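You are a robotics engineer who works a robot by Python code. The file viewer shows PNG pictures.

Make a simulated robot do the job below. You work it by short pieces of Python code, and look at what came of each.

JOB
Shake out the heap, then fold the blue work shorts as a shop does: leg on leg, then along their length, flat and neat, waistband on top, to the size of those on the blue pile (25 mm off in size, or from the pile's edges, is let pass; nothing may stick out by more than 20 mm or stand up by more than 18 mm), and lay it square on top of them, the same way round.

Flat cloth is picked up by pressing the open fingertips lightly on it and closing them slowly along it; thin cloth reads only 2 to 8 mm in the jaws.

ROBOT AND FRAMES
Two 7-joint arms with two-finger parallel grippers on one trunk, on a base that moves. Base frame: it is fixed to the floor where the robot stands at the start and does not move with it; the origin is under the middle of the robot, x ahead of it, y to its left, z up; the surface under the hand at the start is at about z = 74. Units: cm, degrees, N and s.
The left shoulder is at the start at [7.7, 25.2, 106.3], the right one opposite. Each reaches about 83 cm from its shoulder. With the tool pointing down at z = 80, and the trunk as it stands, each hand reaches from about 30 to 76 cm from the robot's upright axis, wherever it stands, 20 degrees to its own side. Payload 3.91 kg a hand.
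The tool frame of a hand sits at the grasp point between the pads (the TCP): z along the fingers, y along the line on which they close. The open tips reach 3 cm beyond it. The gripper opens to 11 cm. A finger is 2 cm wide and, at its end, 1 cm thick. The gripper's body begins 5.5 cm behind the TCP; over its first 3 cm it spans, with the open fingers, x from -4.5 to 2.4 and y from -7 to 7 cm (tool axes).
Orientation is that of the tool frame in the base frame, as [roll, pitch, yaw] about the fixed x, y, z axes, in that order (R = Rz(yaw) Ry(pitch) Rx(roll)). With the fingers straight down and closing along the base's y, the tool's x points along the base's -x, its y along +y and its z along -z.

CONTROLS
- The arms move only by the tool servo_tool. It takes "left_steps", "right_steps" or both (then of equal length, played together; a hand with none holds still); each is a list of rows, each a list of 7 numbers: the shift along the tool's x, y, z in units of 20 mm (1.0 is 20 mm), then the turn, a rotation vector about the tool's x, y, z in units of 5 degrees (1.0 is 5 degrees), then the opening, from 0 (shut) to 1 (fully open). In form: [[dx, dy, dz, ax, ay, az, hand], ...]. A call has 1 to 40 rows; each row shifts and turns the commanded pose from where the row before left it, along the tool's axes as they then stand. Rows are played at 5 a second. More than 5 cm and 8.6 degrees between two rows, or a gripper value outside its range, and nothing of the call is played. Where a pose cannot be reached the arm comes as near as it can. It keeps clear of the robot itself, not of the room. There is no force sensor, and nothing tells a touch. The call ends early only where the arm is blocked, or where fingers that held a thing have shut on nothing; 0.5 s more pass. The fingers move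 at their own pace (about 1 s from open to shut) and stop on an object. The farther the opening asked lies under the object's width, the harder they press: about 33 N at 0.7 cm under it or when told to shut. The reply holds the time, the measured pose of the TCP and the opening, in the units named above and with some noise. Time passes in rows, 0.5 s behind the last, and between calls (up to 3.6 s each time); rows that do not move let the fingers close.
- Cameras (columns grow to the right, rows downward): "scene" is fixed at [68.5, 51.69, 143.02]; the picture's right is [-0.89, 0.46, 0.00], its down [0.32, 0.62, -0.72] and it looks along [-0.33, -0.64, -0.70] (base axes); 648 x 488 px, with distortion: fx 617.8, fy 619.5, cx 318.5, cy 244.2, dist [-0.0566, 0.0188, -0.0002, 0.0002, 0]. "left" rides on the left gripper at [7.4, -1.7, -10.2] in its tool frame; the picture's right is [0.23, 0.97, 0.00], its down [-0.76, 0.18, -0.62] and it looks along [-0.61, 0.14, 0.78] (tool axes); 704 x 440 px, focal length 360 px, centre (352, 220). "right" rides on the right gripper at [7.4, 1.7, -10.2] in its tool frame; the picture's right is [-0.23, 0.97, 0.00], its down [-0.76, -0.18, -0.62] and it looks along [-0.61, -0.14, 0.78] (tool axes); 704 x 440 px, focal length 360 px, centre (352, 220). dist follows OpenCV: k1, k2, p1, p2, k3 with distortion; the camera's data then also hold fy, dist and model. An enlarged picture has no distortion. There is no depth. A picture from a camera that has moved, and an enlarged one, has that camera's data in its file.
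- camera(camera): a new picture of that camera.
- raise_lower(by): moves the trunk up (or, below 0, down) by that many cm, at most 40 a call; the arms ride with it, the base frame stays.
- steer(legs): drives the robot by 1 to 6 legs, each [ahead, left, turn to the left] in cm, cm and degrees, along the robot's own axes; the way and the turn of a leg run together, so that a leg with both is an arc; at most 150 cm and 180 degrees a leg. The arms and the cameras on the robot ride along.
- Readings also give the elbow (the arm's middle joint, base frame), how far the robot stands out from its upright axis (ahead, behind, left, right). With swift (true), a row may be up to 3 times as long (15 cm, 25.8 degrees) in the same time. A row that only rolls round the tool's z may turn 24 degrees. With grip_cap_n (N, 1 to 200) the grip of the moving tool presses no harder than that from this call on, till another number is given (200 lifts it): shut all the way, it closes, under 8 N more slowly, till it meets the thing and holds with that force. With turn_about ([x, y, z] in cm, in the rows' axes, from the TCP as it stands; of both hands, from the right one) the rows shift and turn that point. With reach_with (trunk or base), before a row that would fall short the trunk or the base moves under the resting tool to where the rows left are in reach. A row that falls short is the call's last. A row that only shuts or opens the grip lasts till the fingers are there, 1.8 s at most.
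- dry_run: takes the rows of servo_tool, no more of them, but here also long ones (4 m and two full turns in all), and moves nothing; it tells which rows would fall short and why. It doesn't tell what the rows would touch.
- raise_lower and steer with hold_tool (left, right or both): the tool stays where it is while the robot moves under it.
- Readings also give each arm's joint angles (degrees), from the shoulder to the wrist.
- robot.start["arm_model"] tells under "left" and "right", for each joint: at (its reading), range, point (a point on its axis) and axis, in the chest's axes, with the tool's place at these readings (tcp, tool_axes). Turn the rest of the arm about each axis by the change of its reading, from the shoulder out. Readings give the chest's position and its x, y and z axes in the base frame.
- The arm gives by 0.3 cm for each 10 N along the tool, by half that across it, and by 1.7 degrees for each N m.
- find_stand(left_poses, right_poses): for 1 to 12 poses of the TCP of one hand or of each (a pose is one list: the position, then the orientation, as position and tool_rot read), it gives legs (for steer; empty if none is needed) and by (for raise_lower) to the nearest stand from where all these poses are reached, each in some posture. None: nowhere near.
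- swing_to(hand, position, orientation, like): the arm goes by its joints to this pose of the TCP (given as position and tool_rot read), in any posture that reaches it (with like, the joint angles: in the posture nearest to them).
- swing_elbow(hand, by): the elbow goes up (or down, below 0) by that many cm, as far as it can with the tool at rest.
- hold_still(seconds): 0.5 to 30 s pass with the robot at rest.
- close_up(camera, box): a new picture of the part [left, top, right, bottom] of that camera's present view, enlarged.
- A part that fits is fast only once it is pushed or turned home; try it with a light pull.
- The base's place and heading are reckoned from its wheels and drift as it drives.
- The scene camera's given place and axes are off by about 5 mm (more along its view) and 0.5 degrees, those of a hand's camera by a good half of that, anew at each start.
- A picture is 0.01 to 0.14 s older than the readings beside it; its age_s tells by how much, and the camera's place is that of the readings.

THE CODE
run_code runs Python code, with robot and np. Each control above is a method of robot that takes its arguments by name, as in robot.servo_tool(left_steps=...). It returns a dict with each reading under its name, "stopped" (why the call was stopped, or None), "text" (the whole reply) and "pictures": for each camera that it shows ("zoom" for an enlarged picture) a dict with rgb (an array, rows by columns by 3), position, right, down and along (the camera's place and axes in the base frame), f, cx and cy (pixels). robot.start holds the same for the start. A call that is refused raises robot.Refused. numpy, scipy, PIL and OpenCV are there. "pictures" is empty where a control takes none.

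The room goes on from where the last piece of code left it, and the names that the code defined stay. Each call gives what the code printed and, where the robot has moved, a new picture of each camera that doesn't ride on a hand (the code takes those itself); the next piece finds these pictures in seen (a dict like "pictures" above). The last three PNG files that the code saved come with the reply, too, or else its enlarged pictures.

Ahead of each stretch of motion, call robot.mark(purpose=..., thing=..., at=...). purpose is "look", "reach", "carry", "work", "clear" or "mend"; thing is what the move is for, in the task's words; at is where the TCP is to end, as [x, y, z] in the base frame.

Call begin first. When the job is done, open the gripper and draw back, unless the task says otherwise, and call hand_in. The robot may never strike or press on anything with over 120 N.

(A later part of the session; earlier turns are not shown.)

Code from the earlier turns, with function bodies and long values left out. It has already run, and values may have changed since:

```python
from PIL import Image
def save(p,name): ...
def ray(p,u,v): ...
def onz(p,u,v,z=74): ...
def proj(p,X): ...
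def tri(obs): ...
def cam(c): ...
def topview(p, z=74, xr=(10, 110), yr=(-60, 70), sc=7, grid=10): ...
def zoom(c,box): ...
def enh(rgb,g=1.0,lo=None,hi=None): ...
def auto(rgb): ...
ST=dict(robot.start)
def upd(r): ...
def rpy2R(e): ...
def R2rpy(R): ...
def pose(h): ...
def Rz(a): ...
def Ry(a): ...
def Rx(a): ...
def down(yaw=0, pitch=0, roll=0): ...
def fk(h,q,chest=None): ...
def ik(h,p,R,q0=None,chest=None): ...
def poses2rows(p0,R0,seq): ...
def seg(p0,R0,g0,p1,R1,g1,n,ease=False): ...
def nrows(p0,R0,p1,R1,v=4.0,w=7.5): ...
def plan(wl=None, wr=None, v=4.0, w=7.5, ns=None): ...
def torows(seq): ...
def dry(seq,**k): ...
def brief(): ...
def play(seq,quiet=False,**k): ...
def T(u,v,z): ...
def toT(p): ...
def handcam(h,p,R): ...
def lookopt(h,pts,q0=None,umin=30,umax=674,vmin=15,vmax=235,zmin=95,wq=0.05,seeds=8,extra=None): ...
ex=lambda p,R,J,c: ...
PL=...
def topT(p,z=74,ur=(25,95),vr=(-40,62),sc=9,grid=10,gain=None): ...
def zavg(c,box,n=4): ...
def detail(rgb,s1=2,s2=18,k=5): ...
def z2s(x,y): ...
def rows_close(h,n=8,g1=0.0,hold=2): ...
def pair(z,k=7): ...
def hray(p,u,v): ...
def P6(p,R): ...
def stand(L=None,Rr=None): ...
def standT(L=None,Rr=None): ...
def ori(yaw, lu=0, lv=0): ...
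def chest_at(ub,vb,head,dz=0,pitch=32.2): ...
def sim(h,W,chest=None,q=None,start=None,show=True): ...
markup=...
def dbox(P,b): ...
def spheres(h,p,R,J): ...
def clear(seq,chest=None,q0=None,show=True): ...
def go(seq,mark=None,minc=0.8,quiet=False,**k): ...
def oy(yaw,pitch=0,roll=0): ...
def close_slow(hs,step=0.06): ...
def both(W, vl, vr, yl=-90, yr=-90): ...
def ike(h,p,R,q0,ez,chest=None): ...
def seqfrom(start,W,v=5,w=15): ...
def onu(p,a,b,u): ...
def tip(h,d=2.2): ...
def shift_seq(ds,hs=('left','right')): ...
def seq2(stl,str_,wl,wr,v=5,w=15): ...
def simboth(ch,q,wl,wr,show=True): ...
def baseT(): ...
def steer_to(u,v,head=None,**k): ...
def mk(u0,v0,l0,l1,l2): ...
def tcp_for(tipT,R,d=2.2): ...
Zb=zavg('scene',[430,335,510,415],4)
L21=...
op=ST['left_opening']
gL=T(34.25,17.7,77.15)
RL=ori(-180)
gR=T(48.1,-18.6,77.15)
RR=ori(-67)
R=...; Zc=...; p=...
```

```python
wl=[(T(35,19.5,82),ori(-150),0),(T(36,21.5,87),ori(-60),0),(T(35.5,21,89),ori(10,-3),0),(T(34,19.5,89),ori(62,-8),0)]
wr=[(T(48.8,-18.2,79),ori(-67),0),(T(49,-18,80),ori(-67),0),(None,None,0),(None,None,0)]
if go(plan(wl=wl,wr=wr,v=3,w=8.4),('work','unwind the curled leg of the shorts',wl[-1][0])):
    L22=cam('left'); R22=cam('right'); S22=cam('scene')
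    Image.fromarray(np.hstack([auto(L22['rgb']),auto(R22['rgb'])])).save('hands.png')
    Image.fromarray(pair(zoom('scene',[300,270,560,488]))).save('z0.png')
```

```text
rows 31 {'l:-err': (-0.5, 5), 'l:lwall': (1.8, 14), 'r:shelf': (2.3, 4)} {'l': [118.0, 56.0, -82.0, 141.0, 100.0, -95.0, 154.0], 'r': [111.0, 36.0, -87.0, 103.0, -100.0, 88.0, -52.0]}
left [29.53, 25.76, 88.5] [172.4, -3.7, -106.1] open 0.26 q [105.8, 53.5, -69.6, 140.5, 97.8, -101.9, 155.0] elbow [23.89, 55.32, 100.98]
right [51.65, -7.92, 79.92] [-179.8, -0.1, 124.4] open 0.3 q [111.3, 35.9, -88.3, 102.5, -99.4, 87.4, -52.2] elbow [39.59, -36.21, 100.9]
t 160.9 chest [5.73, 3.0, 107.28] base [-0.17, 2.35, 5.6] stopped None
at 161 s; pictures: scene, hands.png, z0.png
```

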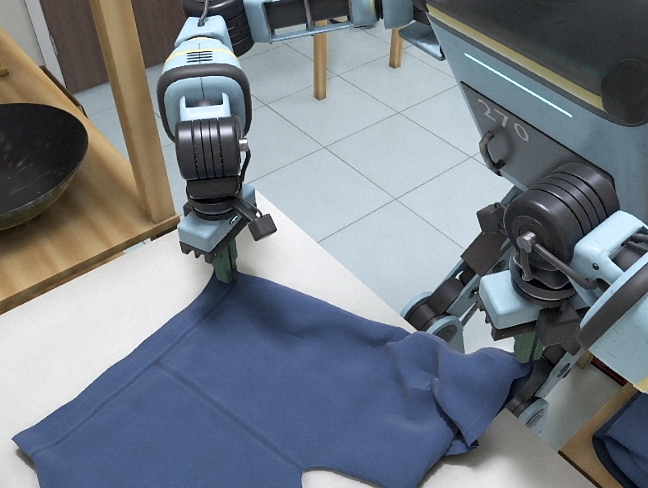

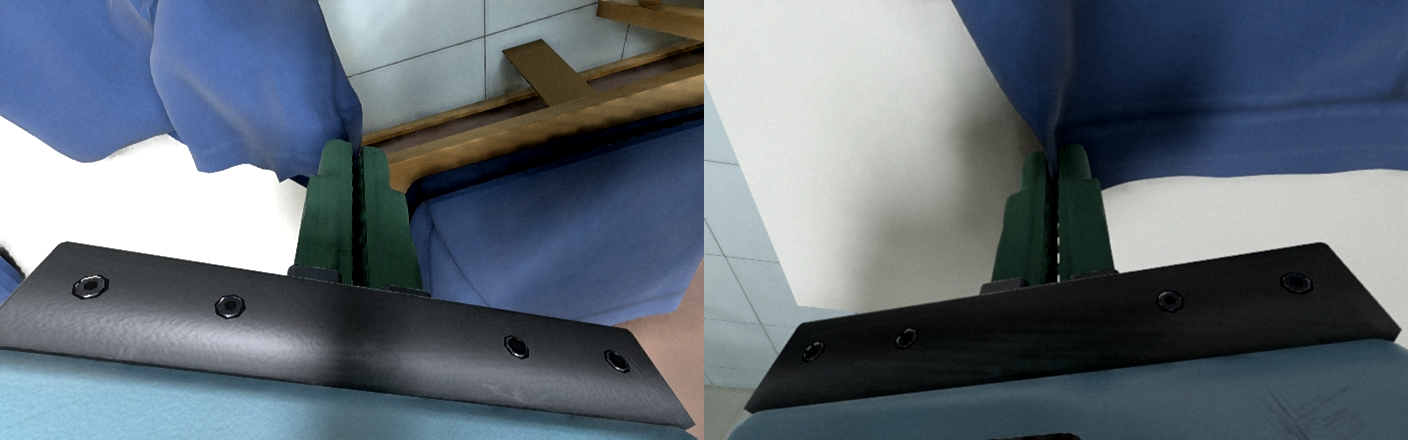

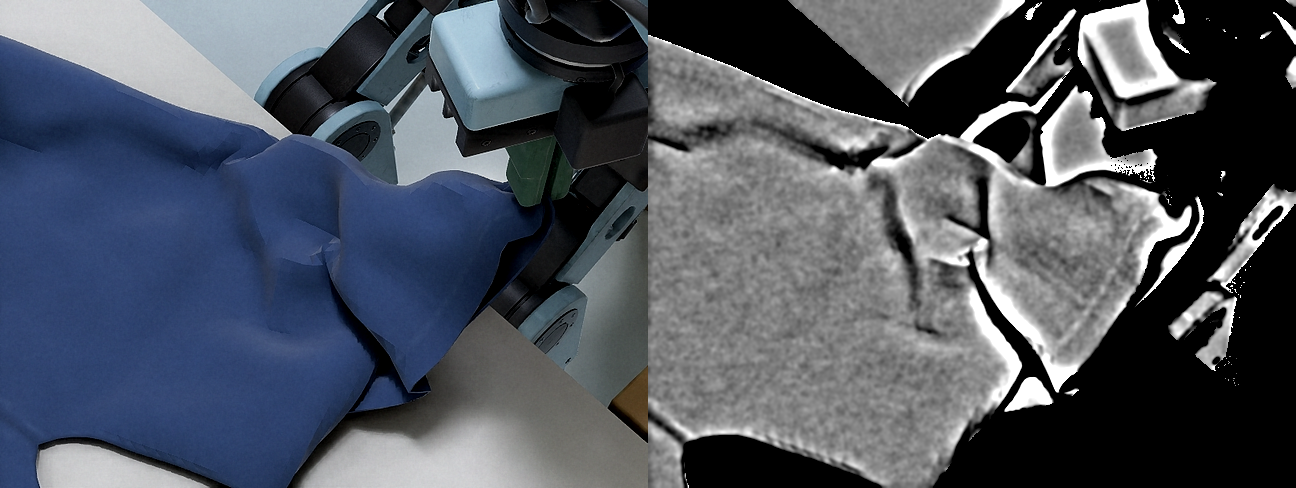

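```python
for tp,R in [((26.3,17.8,81),ori(62,-30,0)),((26.5,18,82),ori(55,-35,0)),((27,18,84),ori(62,-25,0))]:
    wl=[(tcp_for((30,19,84),ori(60,-20)),ori(60,-20),0),(tcp_for(tp,R),R,0)]
    wr=[(T(48.8,-18.4,79),ori(-67),0),(T(48.3,-18.6,78.5),ori(-67),0)]
    sq=plan(wl=wl,wr=wr,v=2); clear(sq); dry(sq)
```

```text
rows 6 {'l:lwall': (4.3, 0), 'r:shelf': (2.2, 0)} {'l': [95.0, 51.0, -76.0, 138.0, 103.0, -97.0, 155.0], 'r': [110.0, 37.0, -89.0, 104.0, -101.0, 86.0, -52.0]}
every row is in reach
rows 6 {'l:lwall': (4.3, 0), 'r:shelf': (2.2, 0)} {'l': [95.0, 51.0, -74.0, 135.0, 109.0, -98.0, 146.0], 'r': [110.0, 37.0, -89.0, 104.0, -101.0, 86.0, -52.0]}
every row is in reach
rows 5 {'l:lwall': (4.3, 0), 'r:shelf': (2.2, 0)} {'l': [100.0, 51.0, -73.0, 141.0, 106.0, -98.0, 159.0], 'r': [110.0, 37.0, -89.0, 104.0, -101.0, 86.0, -52.0]}
every row is in reach
at 161 s; pictures: scene
```

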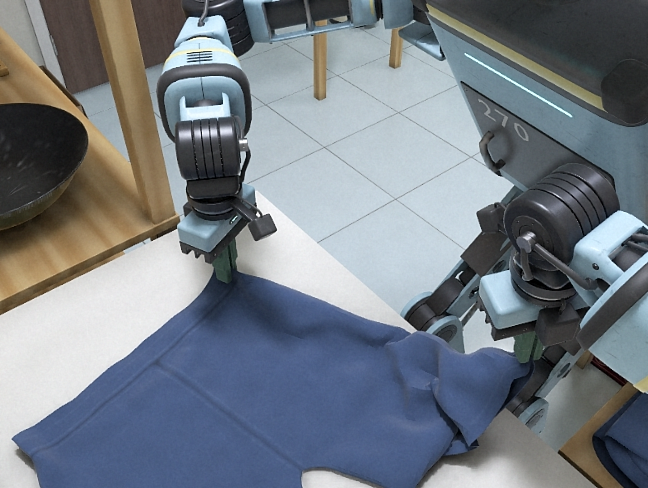

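```python
R=ori(62,-30,0)
wl=[(tcp_for((30,20.3,85),ori(60,-20)),ori(60,-20),0),(tcp_for((26.6,20.3,81),R),R,0)]
wr=[(T(48.8,-18.4,79),ori(-67),0),(T(48.3,-18.6,78.5),ori(-67),0)]
if go(plan(wl=wl,wr=wr,v=2),('work','spread the shorts flat',wl[-1][0])):
    L22=cam('left'); R22=cam('right'); S22=cam('scene')
    Image.fromarray(np.hstack([auto(L22['rgb']),auto(R22['rgb'])])).save('hands.png')
    Image.fromarray(pair(zoom('scene',[300,270,600,488]))).save('z0.png')
```

```text
rows 5 {'l:lwall': (3.1, 3), 'r:shelf': (2.2, 0)} {'l': [95.0, 56.0, -75.0, 139.0, 104.0, -97.0, 151.0], 'r': [110.0, 37.0, -89.0, 104.0, -101.0, 86.0, -52.0]}
left [23.13, 25.33, 82.84] [153.3, -13.3, -103.6] open 0.3 q [95.9, 56.1, -76.3, 138.9, 103.8, -96.6, 151.0] elbow [21.52, 56.01, 97.39]
right [51.08, -8.74, 78.53] [-180.0, 0.2, 124.4] open 0.3 q [110.1, 37.4, -89.1, 104.3, -101.2, 86.3, -51.7] elbow [39.1, -37.0, 100.2]
t 162.4 chest [5.76, 2.97, 107.17] base [-0.17, 2.35, 5.6] stopped None
at 163 s; pictures: scene, hands.png, z0.png
```

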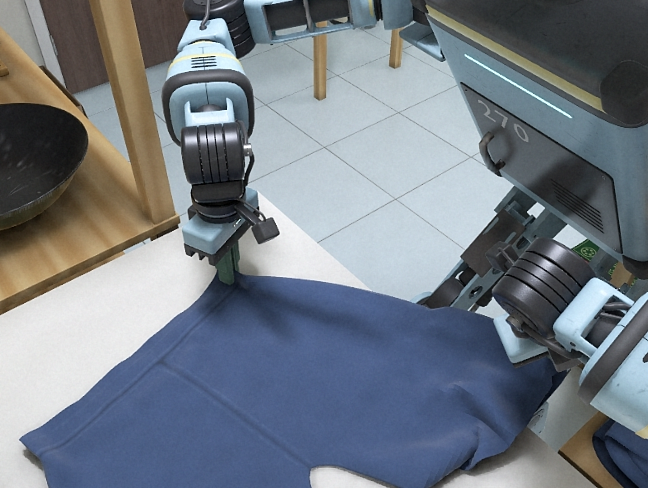

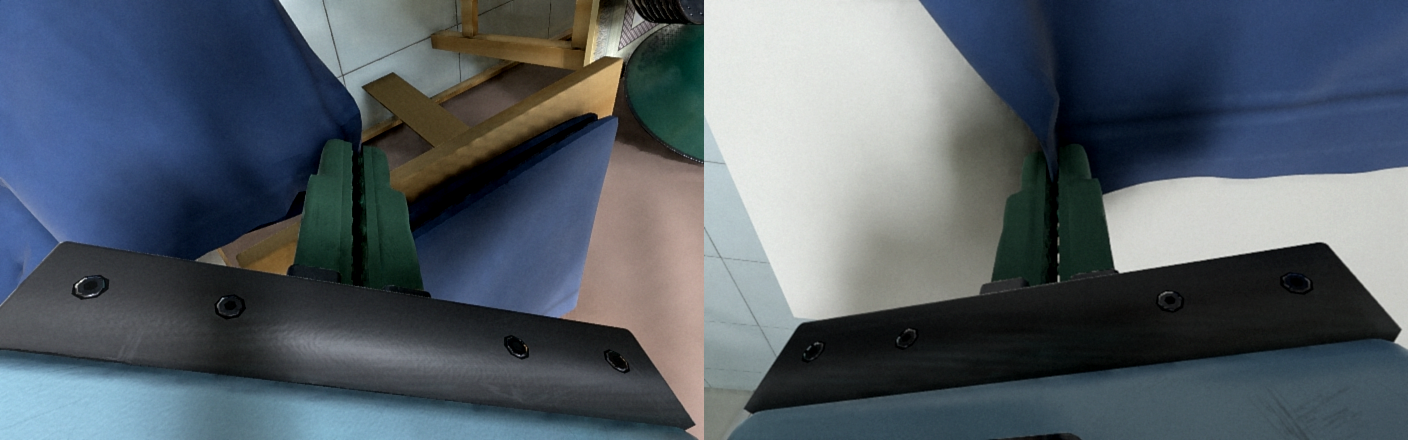

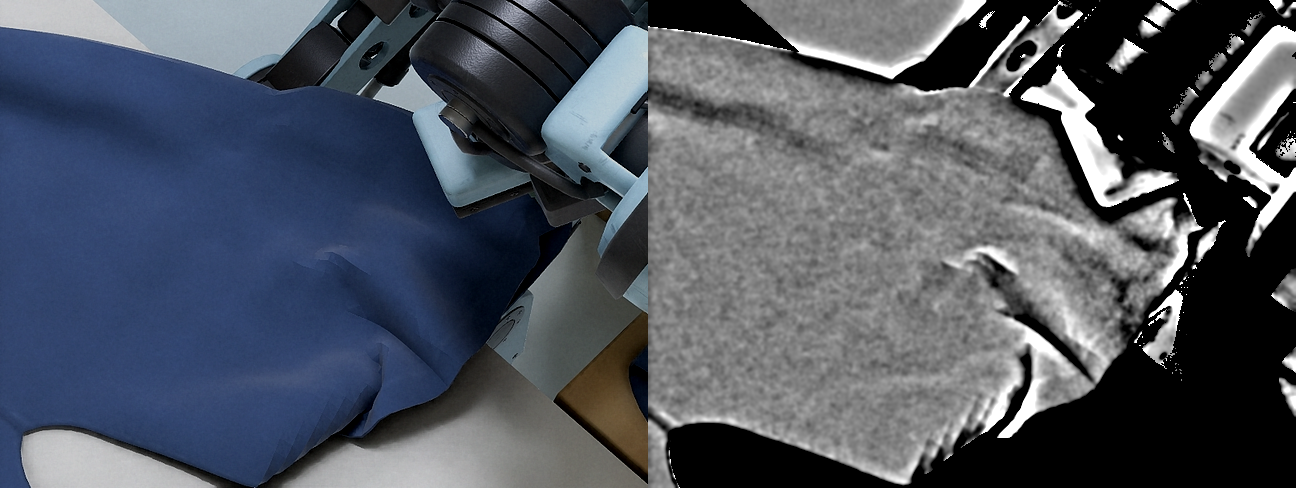

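```python
S22=cam('scene')
Image.fromarray(topT(S22,z=74.5,ur=(30,88),vr=(-30,30),sc=14,grid=5,gain=1)).save('z0.png')
Cc=toT(onz(S22,310,470,74.4)); Jn=toT(onz(S22,163,362,74.5)); print(Cc,Jn,toT(onz(S22,20,438,75.5)))
dd=(Cc-Jn); dd[2]=0; dd/=np.linalg.norm(dd); nn=np.array([dd[1],-dd[0],0]); print(dd,nn)
def cl(pT): return np.array([(pT-Cc)@nn,(pT-Cc)@dd,pT[2]-74.4])
def uncl(x,y,h): return Cc*[1,1,0]+x*nn+y*dd+[0,0,74.4+h]
print(cl(toT(tip('left'))),cl(toT(tip('right'))))
```

```text
[57.58 10.81 74.4 ] [ 63.67 -13.28  74.5 ] [ 82.84 -13.47  75.5 ]
[-0.25  0.97  0.  ] [0.97 0.25 0.  ]
[-27.72  16.77   6.53] [-16.18 -26.31   1.93]
at 163 s; pictures: z0.png
```

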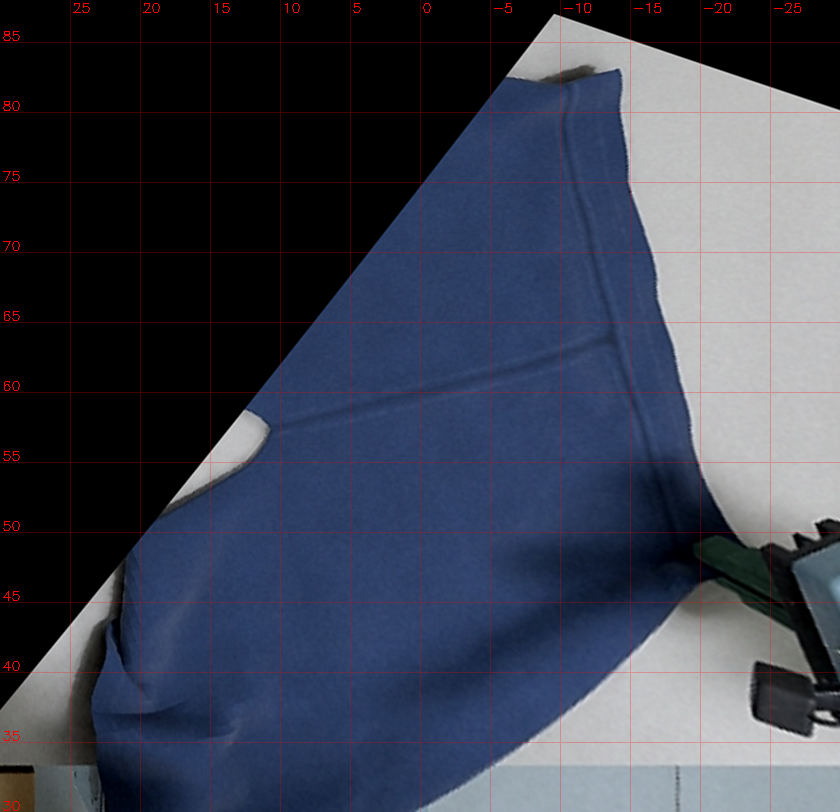

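```python
def arcpt(r,y,th): return uncl(-r*np.cos(np.radians(th)),y,r*np.sin(np.radians(th)))
wl=[];wr=[]
for th,yl,lu,lv,lr in ((35,66,-15,-5,5),(60,76,0,-10,10),(88,92,15,-15,15)):
    Rl=ori(yl,lu,lv); Rr=ori(-72,lr)
    wl.append((tcp_for(arcpt(27.8,16.5,th),Rl),Rl,0)); wr.append((tcp_for(arcpt(15.6,-26.3,th),Rr),Rr,0))
if go(plan(wl=wl,wr=wr,v=3),('work','fold the shorts leg on leg',wl[-1][0]),minc=0.5):
    L23=cam('left'); R23=cam('right'); S23=cam('scene')
    Image.fromarray(np.hstack([auto(L23['rgb']),auto(R23['rgb'])])).save('hands.png')
```

```text
rows 13 {'l:lwall': (0.0, 9), 'r:shelf': (1.7, 4)} {'l': [119.0, 63.0, -57.0, 113.0, 97.0, -98.0, 147.0], 'r': [123.0, 22.0, -83.0, 78.0, -102.0, 87.0, -58.0]}
NOT RUN ['l:lwall'] every row is in reach
at 163 s; pictures: scene
```

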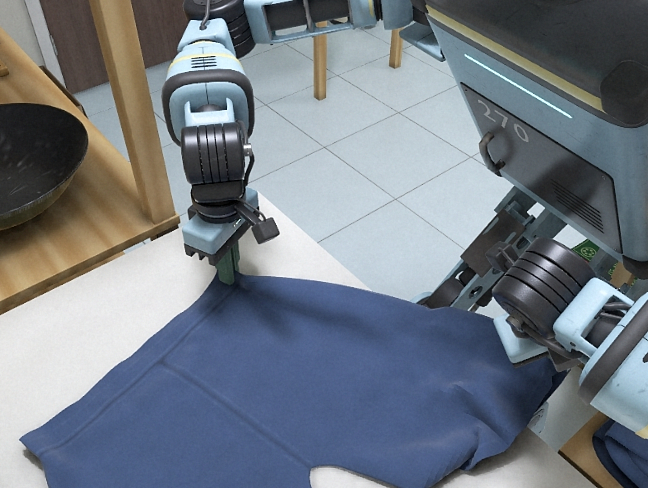

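```python
wl=[];wr=[]
for th,yl,lu,lv,lr in ((35,66,-18,3,5),(60,78,-5,5,10),(88,92,12,3,15)):
    Rl=ori(yl,lu,lv); Rr=ori(-72,lr)
    wl.append((tcp_for(arcpt(27.8,16.5,th),Rl),Rl,0)); wr.append((tcp_for(arcpt(15.6,-26.3,th),Rr),Rr,0))
if go(plan(wl=wl,wr=wr,v=3),('work','fold the shorts leg on leg',wl[-1][0])):
    L23=cam('left'); R23=cam('right'); S23=cam('scene')
    Image.fromarray(np.hstack([auto(L23['rgb']),auto(R23['rgb'])])).save('hands.png')
```

```text
rows 13 {'l:lwall': (3.2, 0), 'r:shelf': (1.7, 4)} {'l': [131.0, 55.0, -71.0, 111.0, 92.0, -110.0, 154.0], 'r': [123.0, 22.0, -83.0, 78.0, -102.0, 87.0, -58.0]}
left [45.98, 36.39, 104.25] [-168.3, 2.4, -75.9] open 0.26 q [147.1, 56.1, -91.3, 110.4, 98.2, -100.1, 152.4] elbow [21.49, 55.89, 114.89]
right [64.61, -2.05, 92.11] [165.5, 4.7, 118.9] open 0.33 q [122.9, 22.0, -83.3, 78.3, -102.6, 87.1, -58.1] elbow [42.6, -28.5, 106.81]
t 165.8 chest [5.76, 2.98, 107.19] base [-0.17, 2.35, 5.6] stopped None
at 166 s; pictures: scene, hands.png
```

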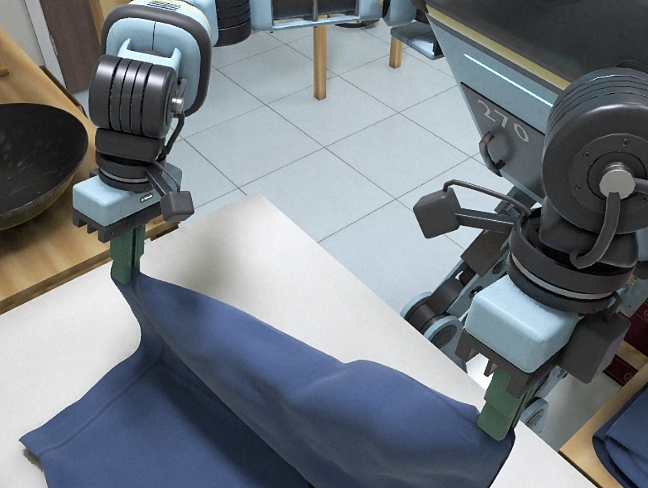

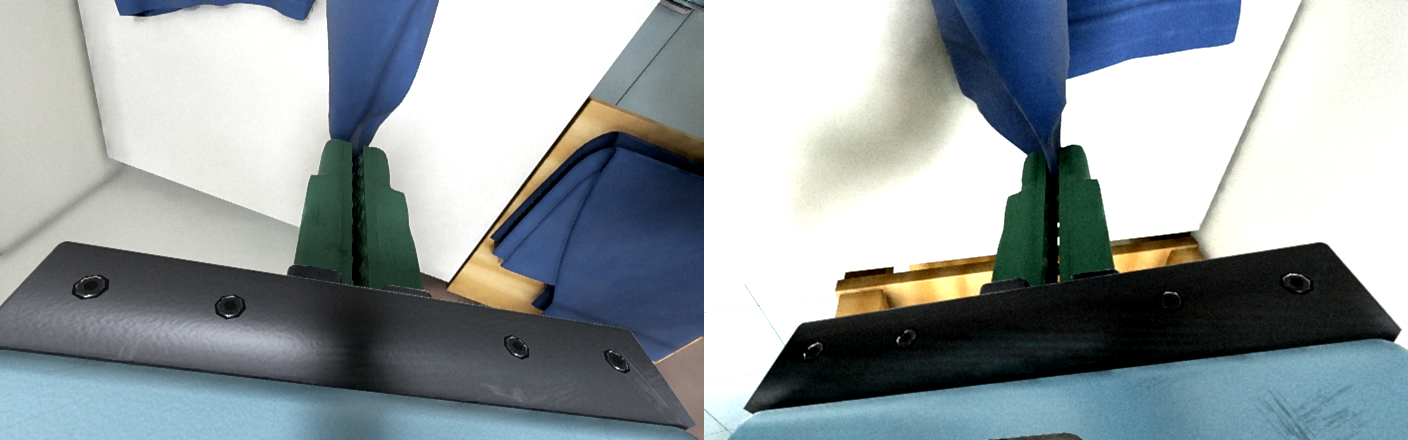

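```python
H1=toT(onz(L23,119,14,75.2)); I1=toT(onz(L23,305,19,74.8)); W1=toT(onz(S23,20,438,75.5)); W1r=toT(onz(R23,529,42,75.5))
print('H1',H1,cl(H1),'I1',I1,cl(I1),'W1',W1,cl(W1),W1r)
wl=[];wr=[]
for th,yl,lu,lv,lr in ((112,100,18,0,22),(138,108,25,-3,30)):
    Rl=ori(yl,lu,lv); Rr=ori(-76,lr)
    wl.append((tcp_for(arcpt(27.6,16.5,th),Rl),Rl,0)); wr.append((tcp_for(arcpt(15.4,-26.3,th),Rr),Rr,0))
if go(plan(wl=wl,wr=wr,v=2.5),('work','fold the shorts leg on leg',wl[-1][0])):
    L24=cam('left'); R24=cam('right'); S24=cam('scene')
    Image.fromarray(np.hstack([auto(L24['rgb']),auto(R24['rgb'])])).save('hands.png')
```

```text
H1 [83.76 34.65 75.2 ] [31.23 16.7   0.8 ] I1 [63.17 28.7  74.8 ] [ 9.81 15.98  0.4 ] W1 [ 82.84 -13.47  75.5 ] [ 18.54 -29.73   1.1 ] [ 82.07 -12.82  75.5 ]
rows 10 {'l:lwall': (3.3, 0), 'r:shelf': (3.2, 0)} {'l': [131.0, 48.0, -94.0, 74.0, 84.0, -71.0, 141.0], 'r': [118.0, 8.0, -86.0, 51.0, -115.0, 66.0, -62.0]}
left [64.76, 45.58, 94.93] [-156.6, -9.9, -63.4] open 0.26 q [131.0, 47.7, -94.0, 74.3, 83.6, -71.3, 141.1] elbow [27.0, 53.1, 109.7]
right [74.83, 2.92, 86.59] [150.9, 7.0, 113.5] open 0.33 q [117.6, 7.5, -86.4, 51.0, -114.9, 66.3, -62.1] elbow [43.11, -20.08, 103.7]
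t 169.8 chest [5.7, 2.97, 107.26] base [-0.17, 2.35, 5.6] stopped None
at 170 s; pictures: scene, hands.png
```

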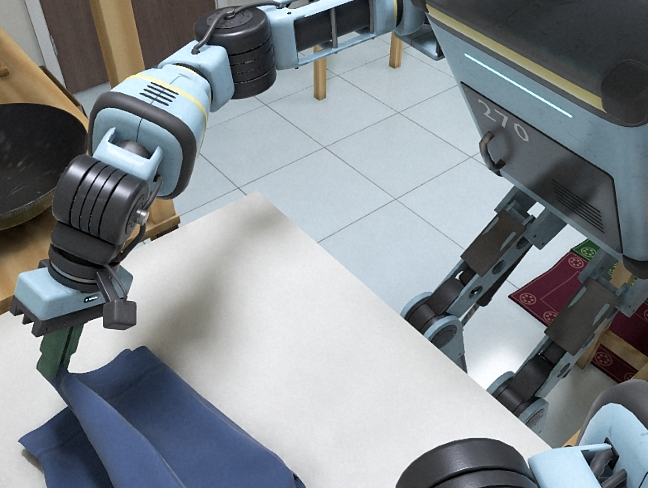

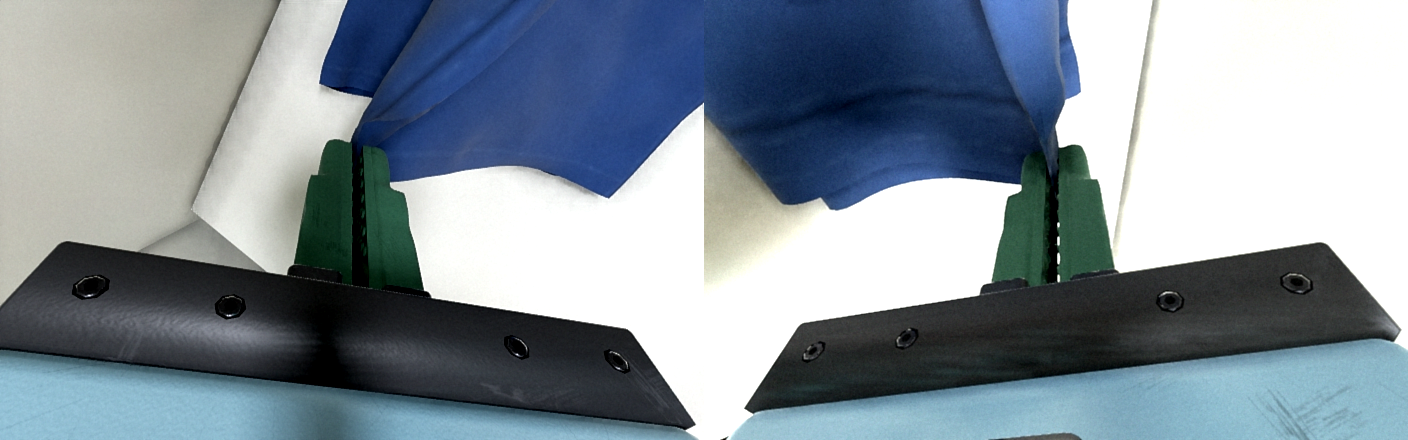

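```python
print('I2',cl(toT(onz(L24,608,197,75))),'H1',cl(toT(onz(L24,321,82,75.2))),'waist fold',cl(toT(onz(R24,128,210,75))),cl(toT(onz(R24,82,203,75.5))),'W1',cl(toT(onz(R24,377,94,75.5))))
Rl=ori(112,30,-5); Rr=ori(-77,38)
wl=[(tcp_for(uncl(26.3,16.4,10),Rl),Rl,0),(tcp_for(uncl(28.6,16.2,3.2),Rl),Rl,0)]
wr=[(tcp_for(uncl(14.2,-26.5,6.5),Rr),Rr,0),(tcp_for(uncl(15.0,-26.6,3.2),Rr),Rr,0)]
if go(plan(wl=wl,wr=wr,v=2.5),('work','fold the shorts leg on leg',wl[-1][0])):
    L25=cam('left'); R25=cam('right'); S25=cam('scene')
    Image.fromarray(np.hstack([markup(L25,[T(*H1)],None),markup(R25,[T(*W1)],None)])).save('hands.png')
    Image.fromarray(topT(S25,z=74.8,ur=(50,88),vr=(-25,20),sc=18,grid=5,gain=1)).save('z0.png')
```

```text
I2 [ 5.32 16.63  0.6 ] H1 [30.25 16.81  0.8 ] waist fold [  1.46 -28.99   0.6 ] [  0.16 -27.21   1.1 ] W1 [ 18.27 -29.     1.1 ]
rows 8 {'r:table': (5.8, 7)} {'l': [113.0, 34.0, -92.0, 42.0, 87.0, -49.0, 126.0], 'r': [110.0, 1.0, -89.0, 37.0, -122.0, 50.0, -62.0]}
left [71.99, 48.88, 79.47] [-153.4, -15.0, -61.6] open 0.26 q [112.5, 34.3, -90.3, 42.5, 86.2, -50.0, 126.0] elbow [31.99, 47.21, 101.21]
right [77.99, 4.2, 79.29] [142.9, 7.8, 111.7] open 0.33 q [110.5, 0.7, -89.0, 36.7, -121.8, 50.0, -61.8] elbow [42.09, -16.2, 99.41]
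t 172.3 chest [5.73, 2.97, 107.23] base [-0.17, 2.35, 5.6] stopped None
at 173 s; pictures: scene, hands.png, z0.png
```

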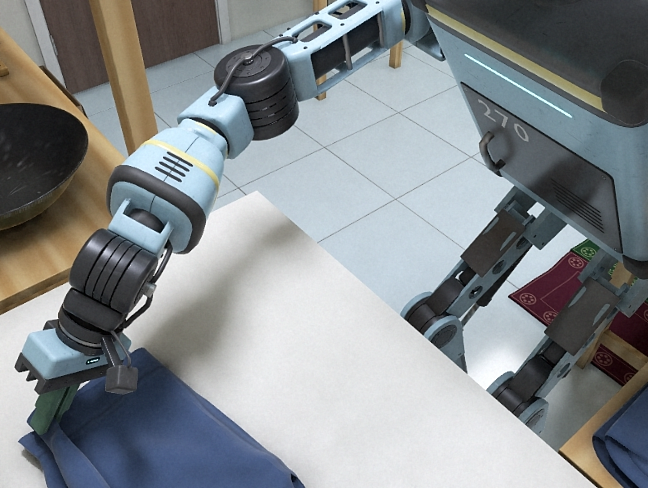

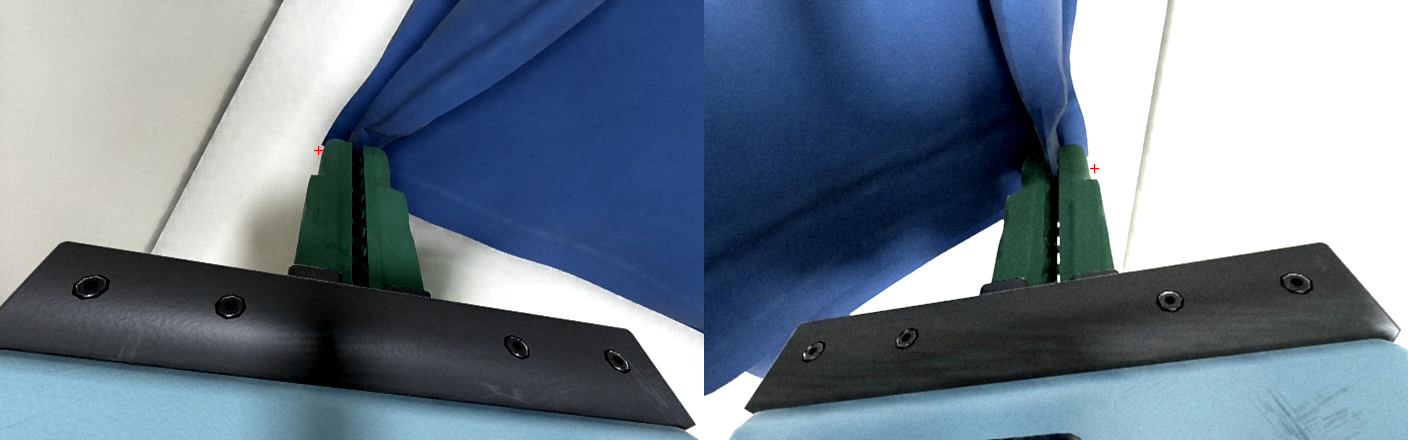

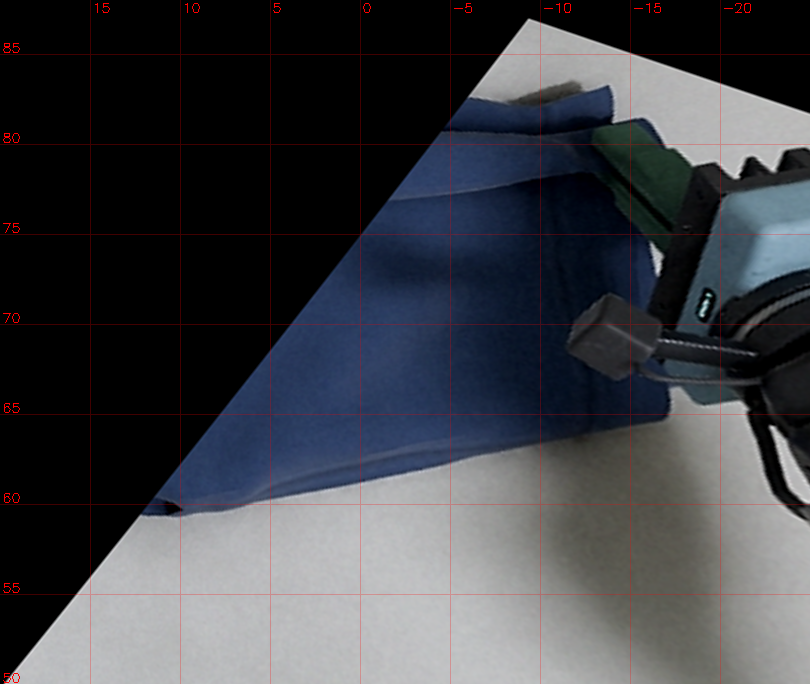

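```python
Za=zavg('scene',[225,425,325,488],3); Zb=zavg('scene',[0,335,170,488],3); Zc=zavg('left',[290,0,704,340],3); Zd=zavg('right',[0,130,440,420],3)
Image.fromarray(np.hstack([auto(Za['rgb']),auto(Zb['rgb'])])).save('z0.png'); Image.fromarray(np.hstack([auto(Zc['rgb']),auto(Zd['rgb'])])).save('z1.png')
for k in ((420,220),(520,252),(700,328)): print('hem',cl(toT(onz(L25,*k,75))),cl(toT(onz(L25,*k,76.5))))
for k in ((324,143),(367,80),(410,2)): print('bottom seam',cl(toT(onz(L25,*k,75))))
for k in ((295,205),(200,255),(60,360),(2,390)): print('waist',cl(toT(onz(R25,*k,75))),cl(toT(onz(R25,*k,76.5))))
for k in ((140,347),(200,398),(270,452),(296,476)): print('fold',cl(toT(onz(S25,*k,75))),cl(toT(onz(S25,*k,76))))
```

```text
hem [25.39 17.43  0.6 ] [25.32 16.91  2.1 ]
hem [21.03 16.56  0.6 ] [21.37 16.13  2.1 ]
hem [14.17 15.9   0.6 ] [15.16 15.53  2.1 ]
bottom seam [31.16 16.3   0.6 ]
bottom seam [30.3  12.89  0.6 ]
bottom seam [29.83  9.55  0.6 ]
waist [ 13.13 -28.6    0.6 ] [ 12.7  -27.25   2.1 ]
waist [  8.52 -27.95   0.6 ] [  8.64 -26.68   2.1 ]
waist [  2.42 -28.44   0.6 ] [  3.27 -27.11   2.1 ]
waist [  0.68 -28.1    0.6 ] [  1.75 -26.81   2.1 ]
fold [  0.42 -28.81   0.6 ] [  0.79 -28.09   1.6 ]
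fold [  1.1  -16.71   0.6 ] [  1.46 -16.16   1.6 ]
fold [ 1.31 -4.94  0.6 ] [ 1.67 -4.57  1.6 ]
fold [ 1.77 -0.65  0.6 ] [ 2.12 -0.34  1.6 ]
at 173 s; pictures: z0.png, z1.png
```

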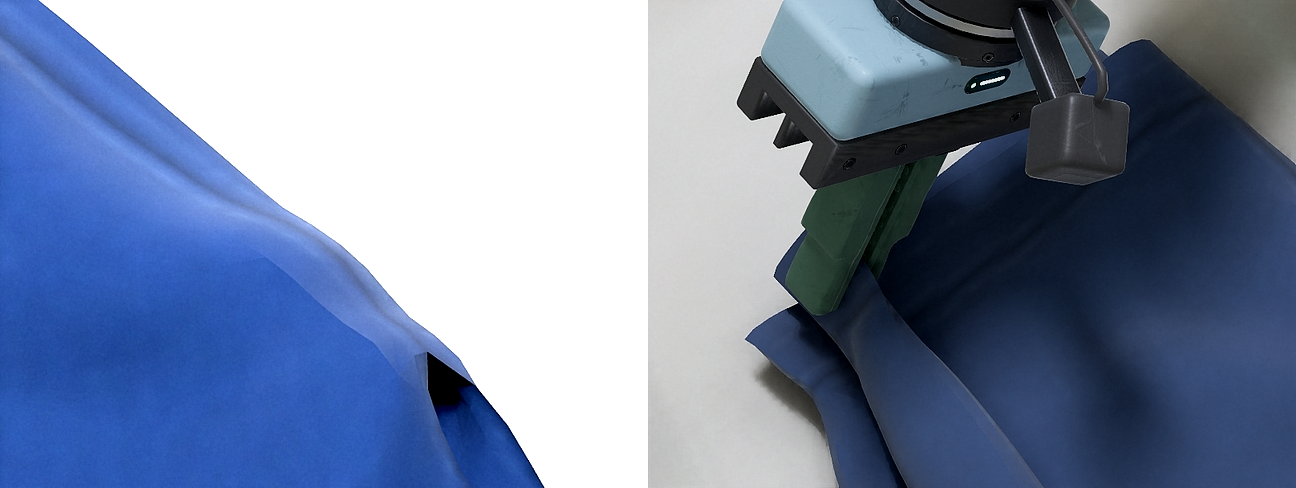

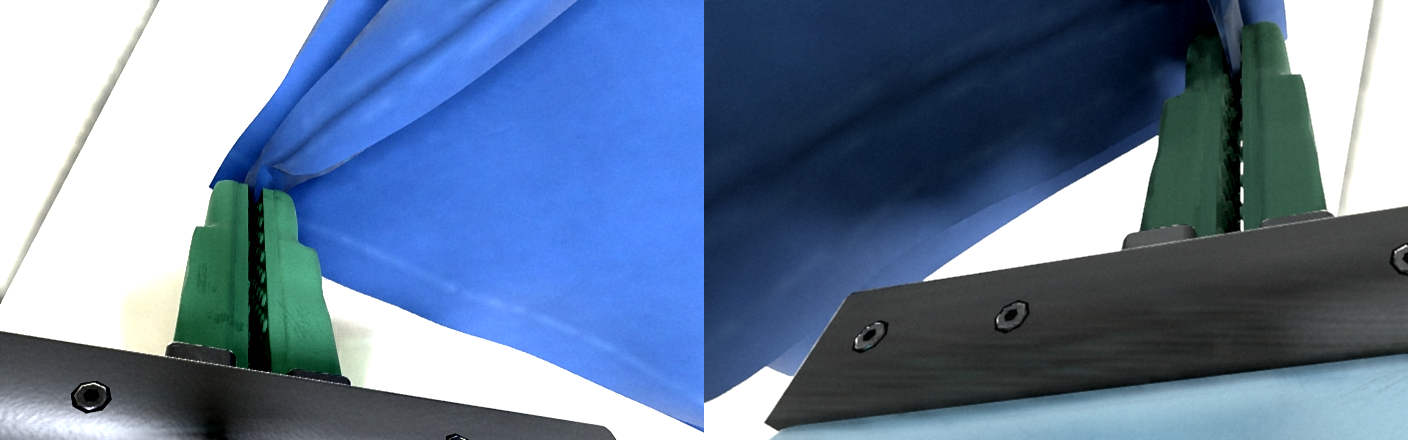

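```python
Rl=ori(112,24,-5); Rr=ori(-77,36)
a=tcp_for(uncl(27.5,15.8,2.8),Rl); b=tcp_for(uncl(14.5,-27.0,2.9),Rr)
ok=go(plan(wl=[(a,Rl,0)],wr=[(b,Rr,0)],ns=[3]),quiet=True)
if ok:
    wl=[(a+T(0,0,0.4),None,0.28),(a+T(0.3,0,1.2),None,0.32),(a+T(0.5,0,6),None,0.36),(T(68,22,96),ori(112,8,0),0.45)]
    wr=[(b+T(0,0,0.4),None,0.3),(b+T(0.2,0,1.2),None,0.36),(b+T(0.3,0,6),None,0.4),(T(68,-14,94),ori(-60,18),0.5)]
    if go(plan(wl=wl,wr=wr,v=3.5,ns=[2,2,3,0]),('clear','top half of the shorts',wl[-1][0])):
        L26=cam('left'); R26=cam('right'); S26=cam('scene'); Image.fromarray(np.hstack([auto(L26['rgb']),auto(R26['rgb'])])).save('hands.png')
        kw=dict(z=74.8,ur=(50,90),vr=(-25,42),sc=10.5,grid=5,gain=1)
        Image.fromarray(np.vstack([np.hstack([topT(L26,**kw),topT(S26,**kw)]),np.hstack([topT(R26,**kw)]*2)])).save('z0.png')
```

```text
rows 3 {'r:table': (5.8, 0)} {'l': [113.0, 31.0, -90.0, 37.0, 89.0, -56.0, 123.0], 'r': [111.0, 1.0, -88.0, 36.0, -120.0, 51.0, -64.0]}
rows 13 {'l:fwall': (5.7, 6), 'r:shelf': (4.4, 11)} {'l': [133.0, 35.0, -92.0, 70.0, 92.0, -90.0, 154.0], 'r': [125.0, 14.0, -84.0, 62.0, -103.0, 84.0, -78.0]}
left [62.27, 34.99, 95.93] [-172.3, -2.9, -56.8] open 4.98 q [133.8, 34.7, -94.9, 70.9, 92.8, -88.7, 153.8] elbow [31.78, 47.42, 111.8]
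right [69.51, -0.3, 93.97] [164.2, 8.9, 130.1] open 5.31 q [125.1, 14.5, -83.8, 62.3, -102.8, 83.9, -78.0] elbow [43.2, -24.18, 108.09]
t 177.2 chest [5.75, 3.01, 107.25] base [-0.17, 2.36, 5.6] stopped None
at 177 s; pictures: scene, hands.png, z0.png
```

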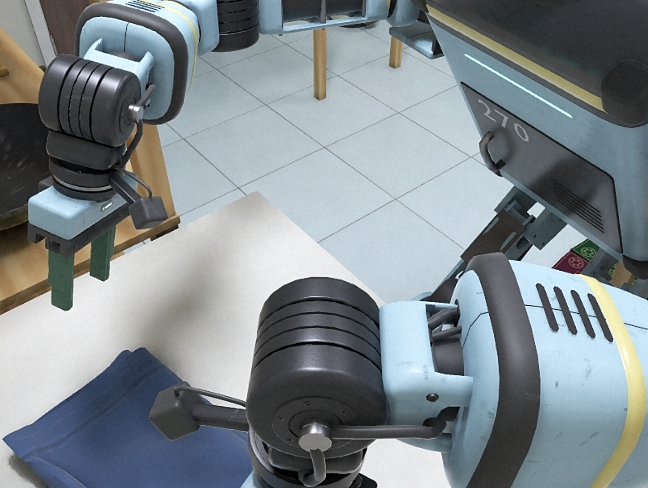

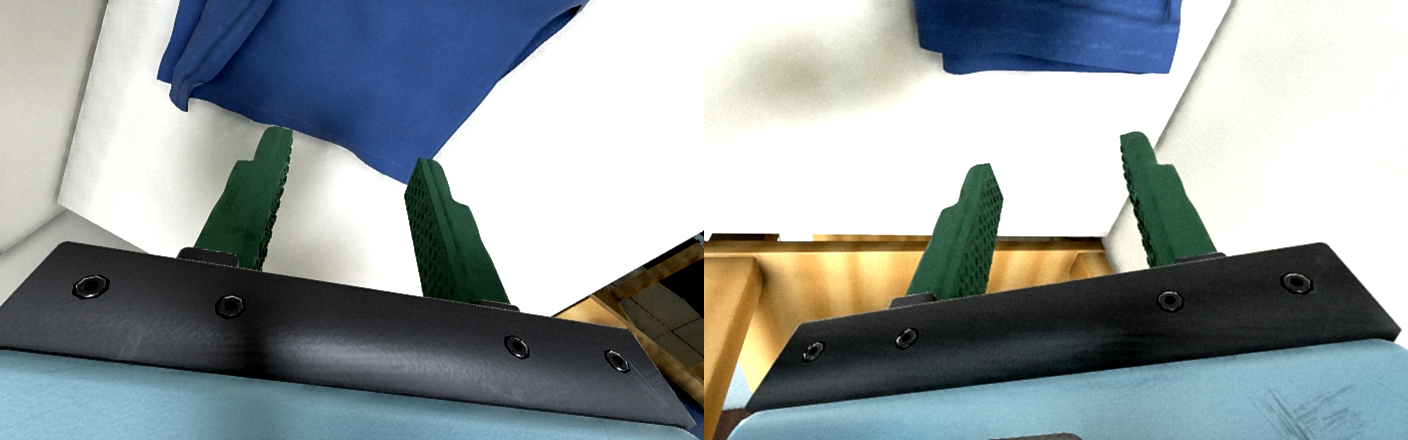

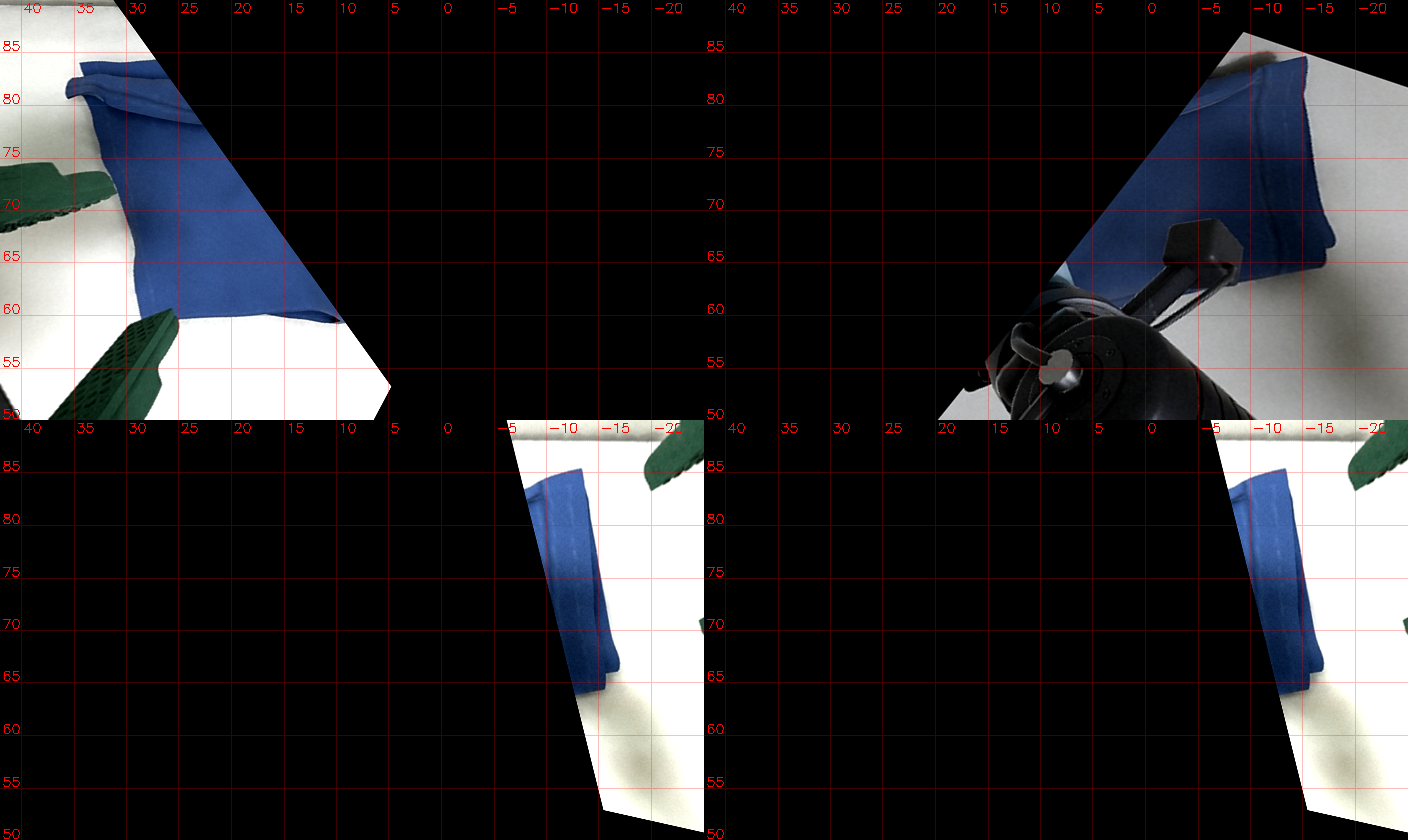

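```python
Za=zavg('scene',[0,400,115,488],3); Zc=zavg('left',[130,0,340,135],3); Zd=zavg('right',[190,0,500,120],3); Ze=zavg('left',[380,0,620,200],3)
Image.fromarray(np.hstack([auto(Za['rgb'])[:440],auto(Zc['rgb'])])).save('z0.png'); Image.fromarray(np.hstack([auto(Zd['rgb']),auto(Ze['rgb'])])).save('z1.png')
```

```text
at 177 s; pictures: z0.png, z1.png
```

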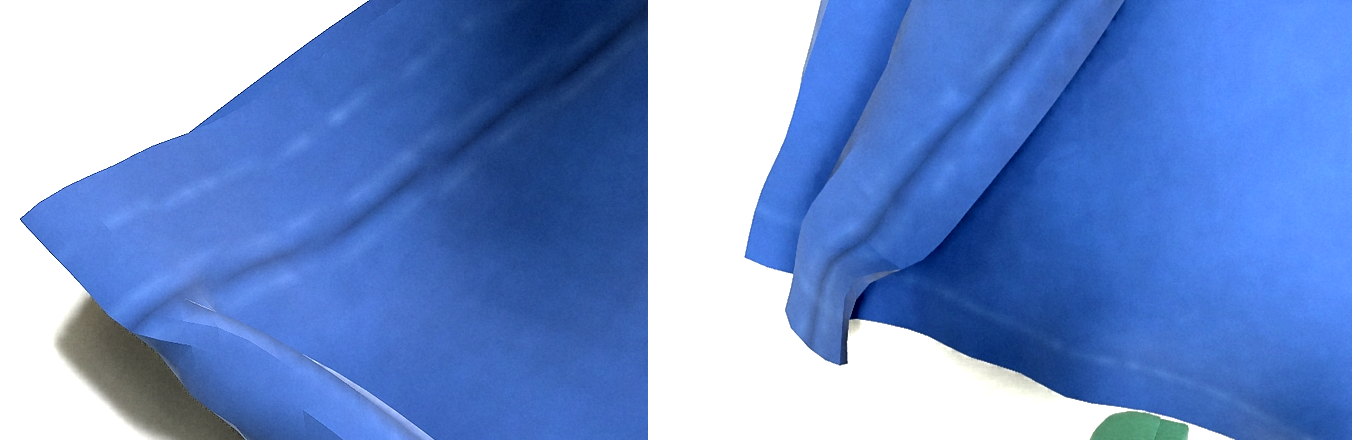

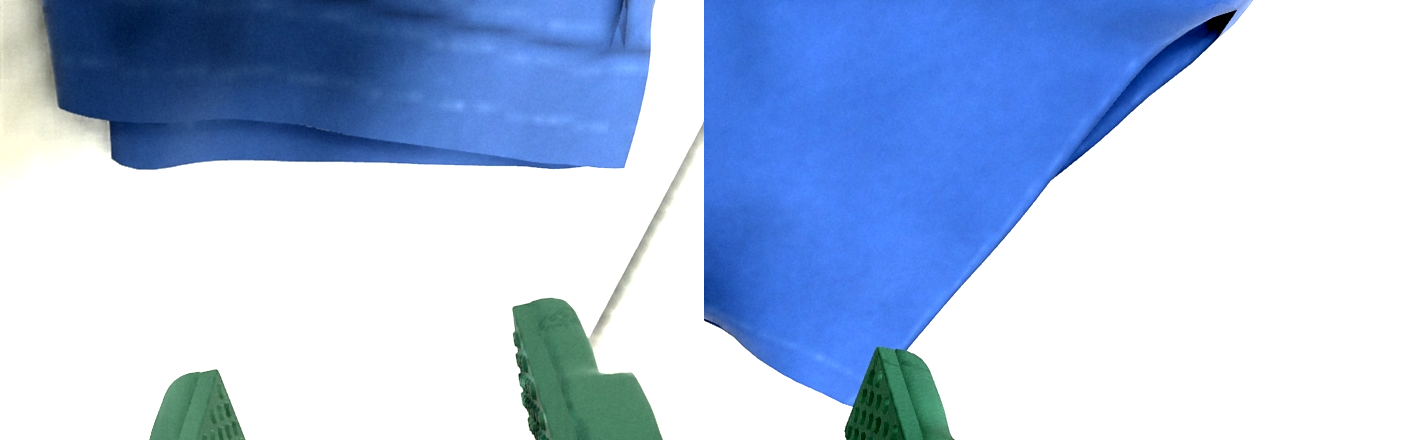

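```python
def crop(p,box,sc=3,hi=170):
    a=enh(p['rgb'],hi=hi)[box[1]:box[3],box[0]:box[2]]
    return np.asarray(Image.fromarray(a).resize((a.shape[1]*sc,a.shape[0]*sc),Image.BICUBIC))
Image.fromarray(crop(L23,(470,100,704,390),3)).save('z0.png')
Image.fromarray(crop(L22,(380,50,660,340),3)).save('z1.png')
Image.fromarray(crop(PL,(360,0,640,260),3)).save('z2.png')
```

```text
at 177 s; pictures: z0.png, z1.png, z2.png
```

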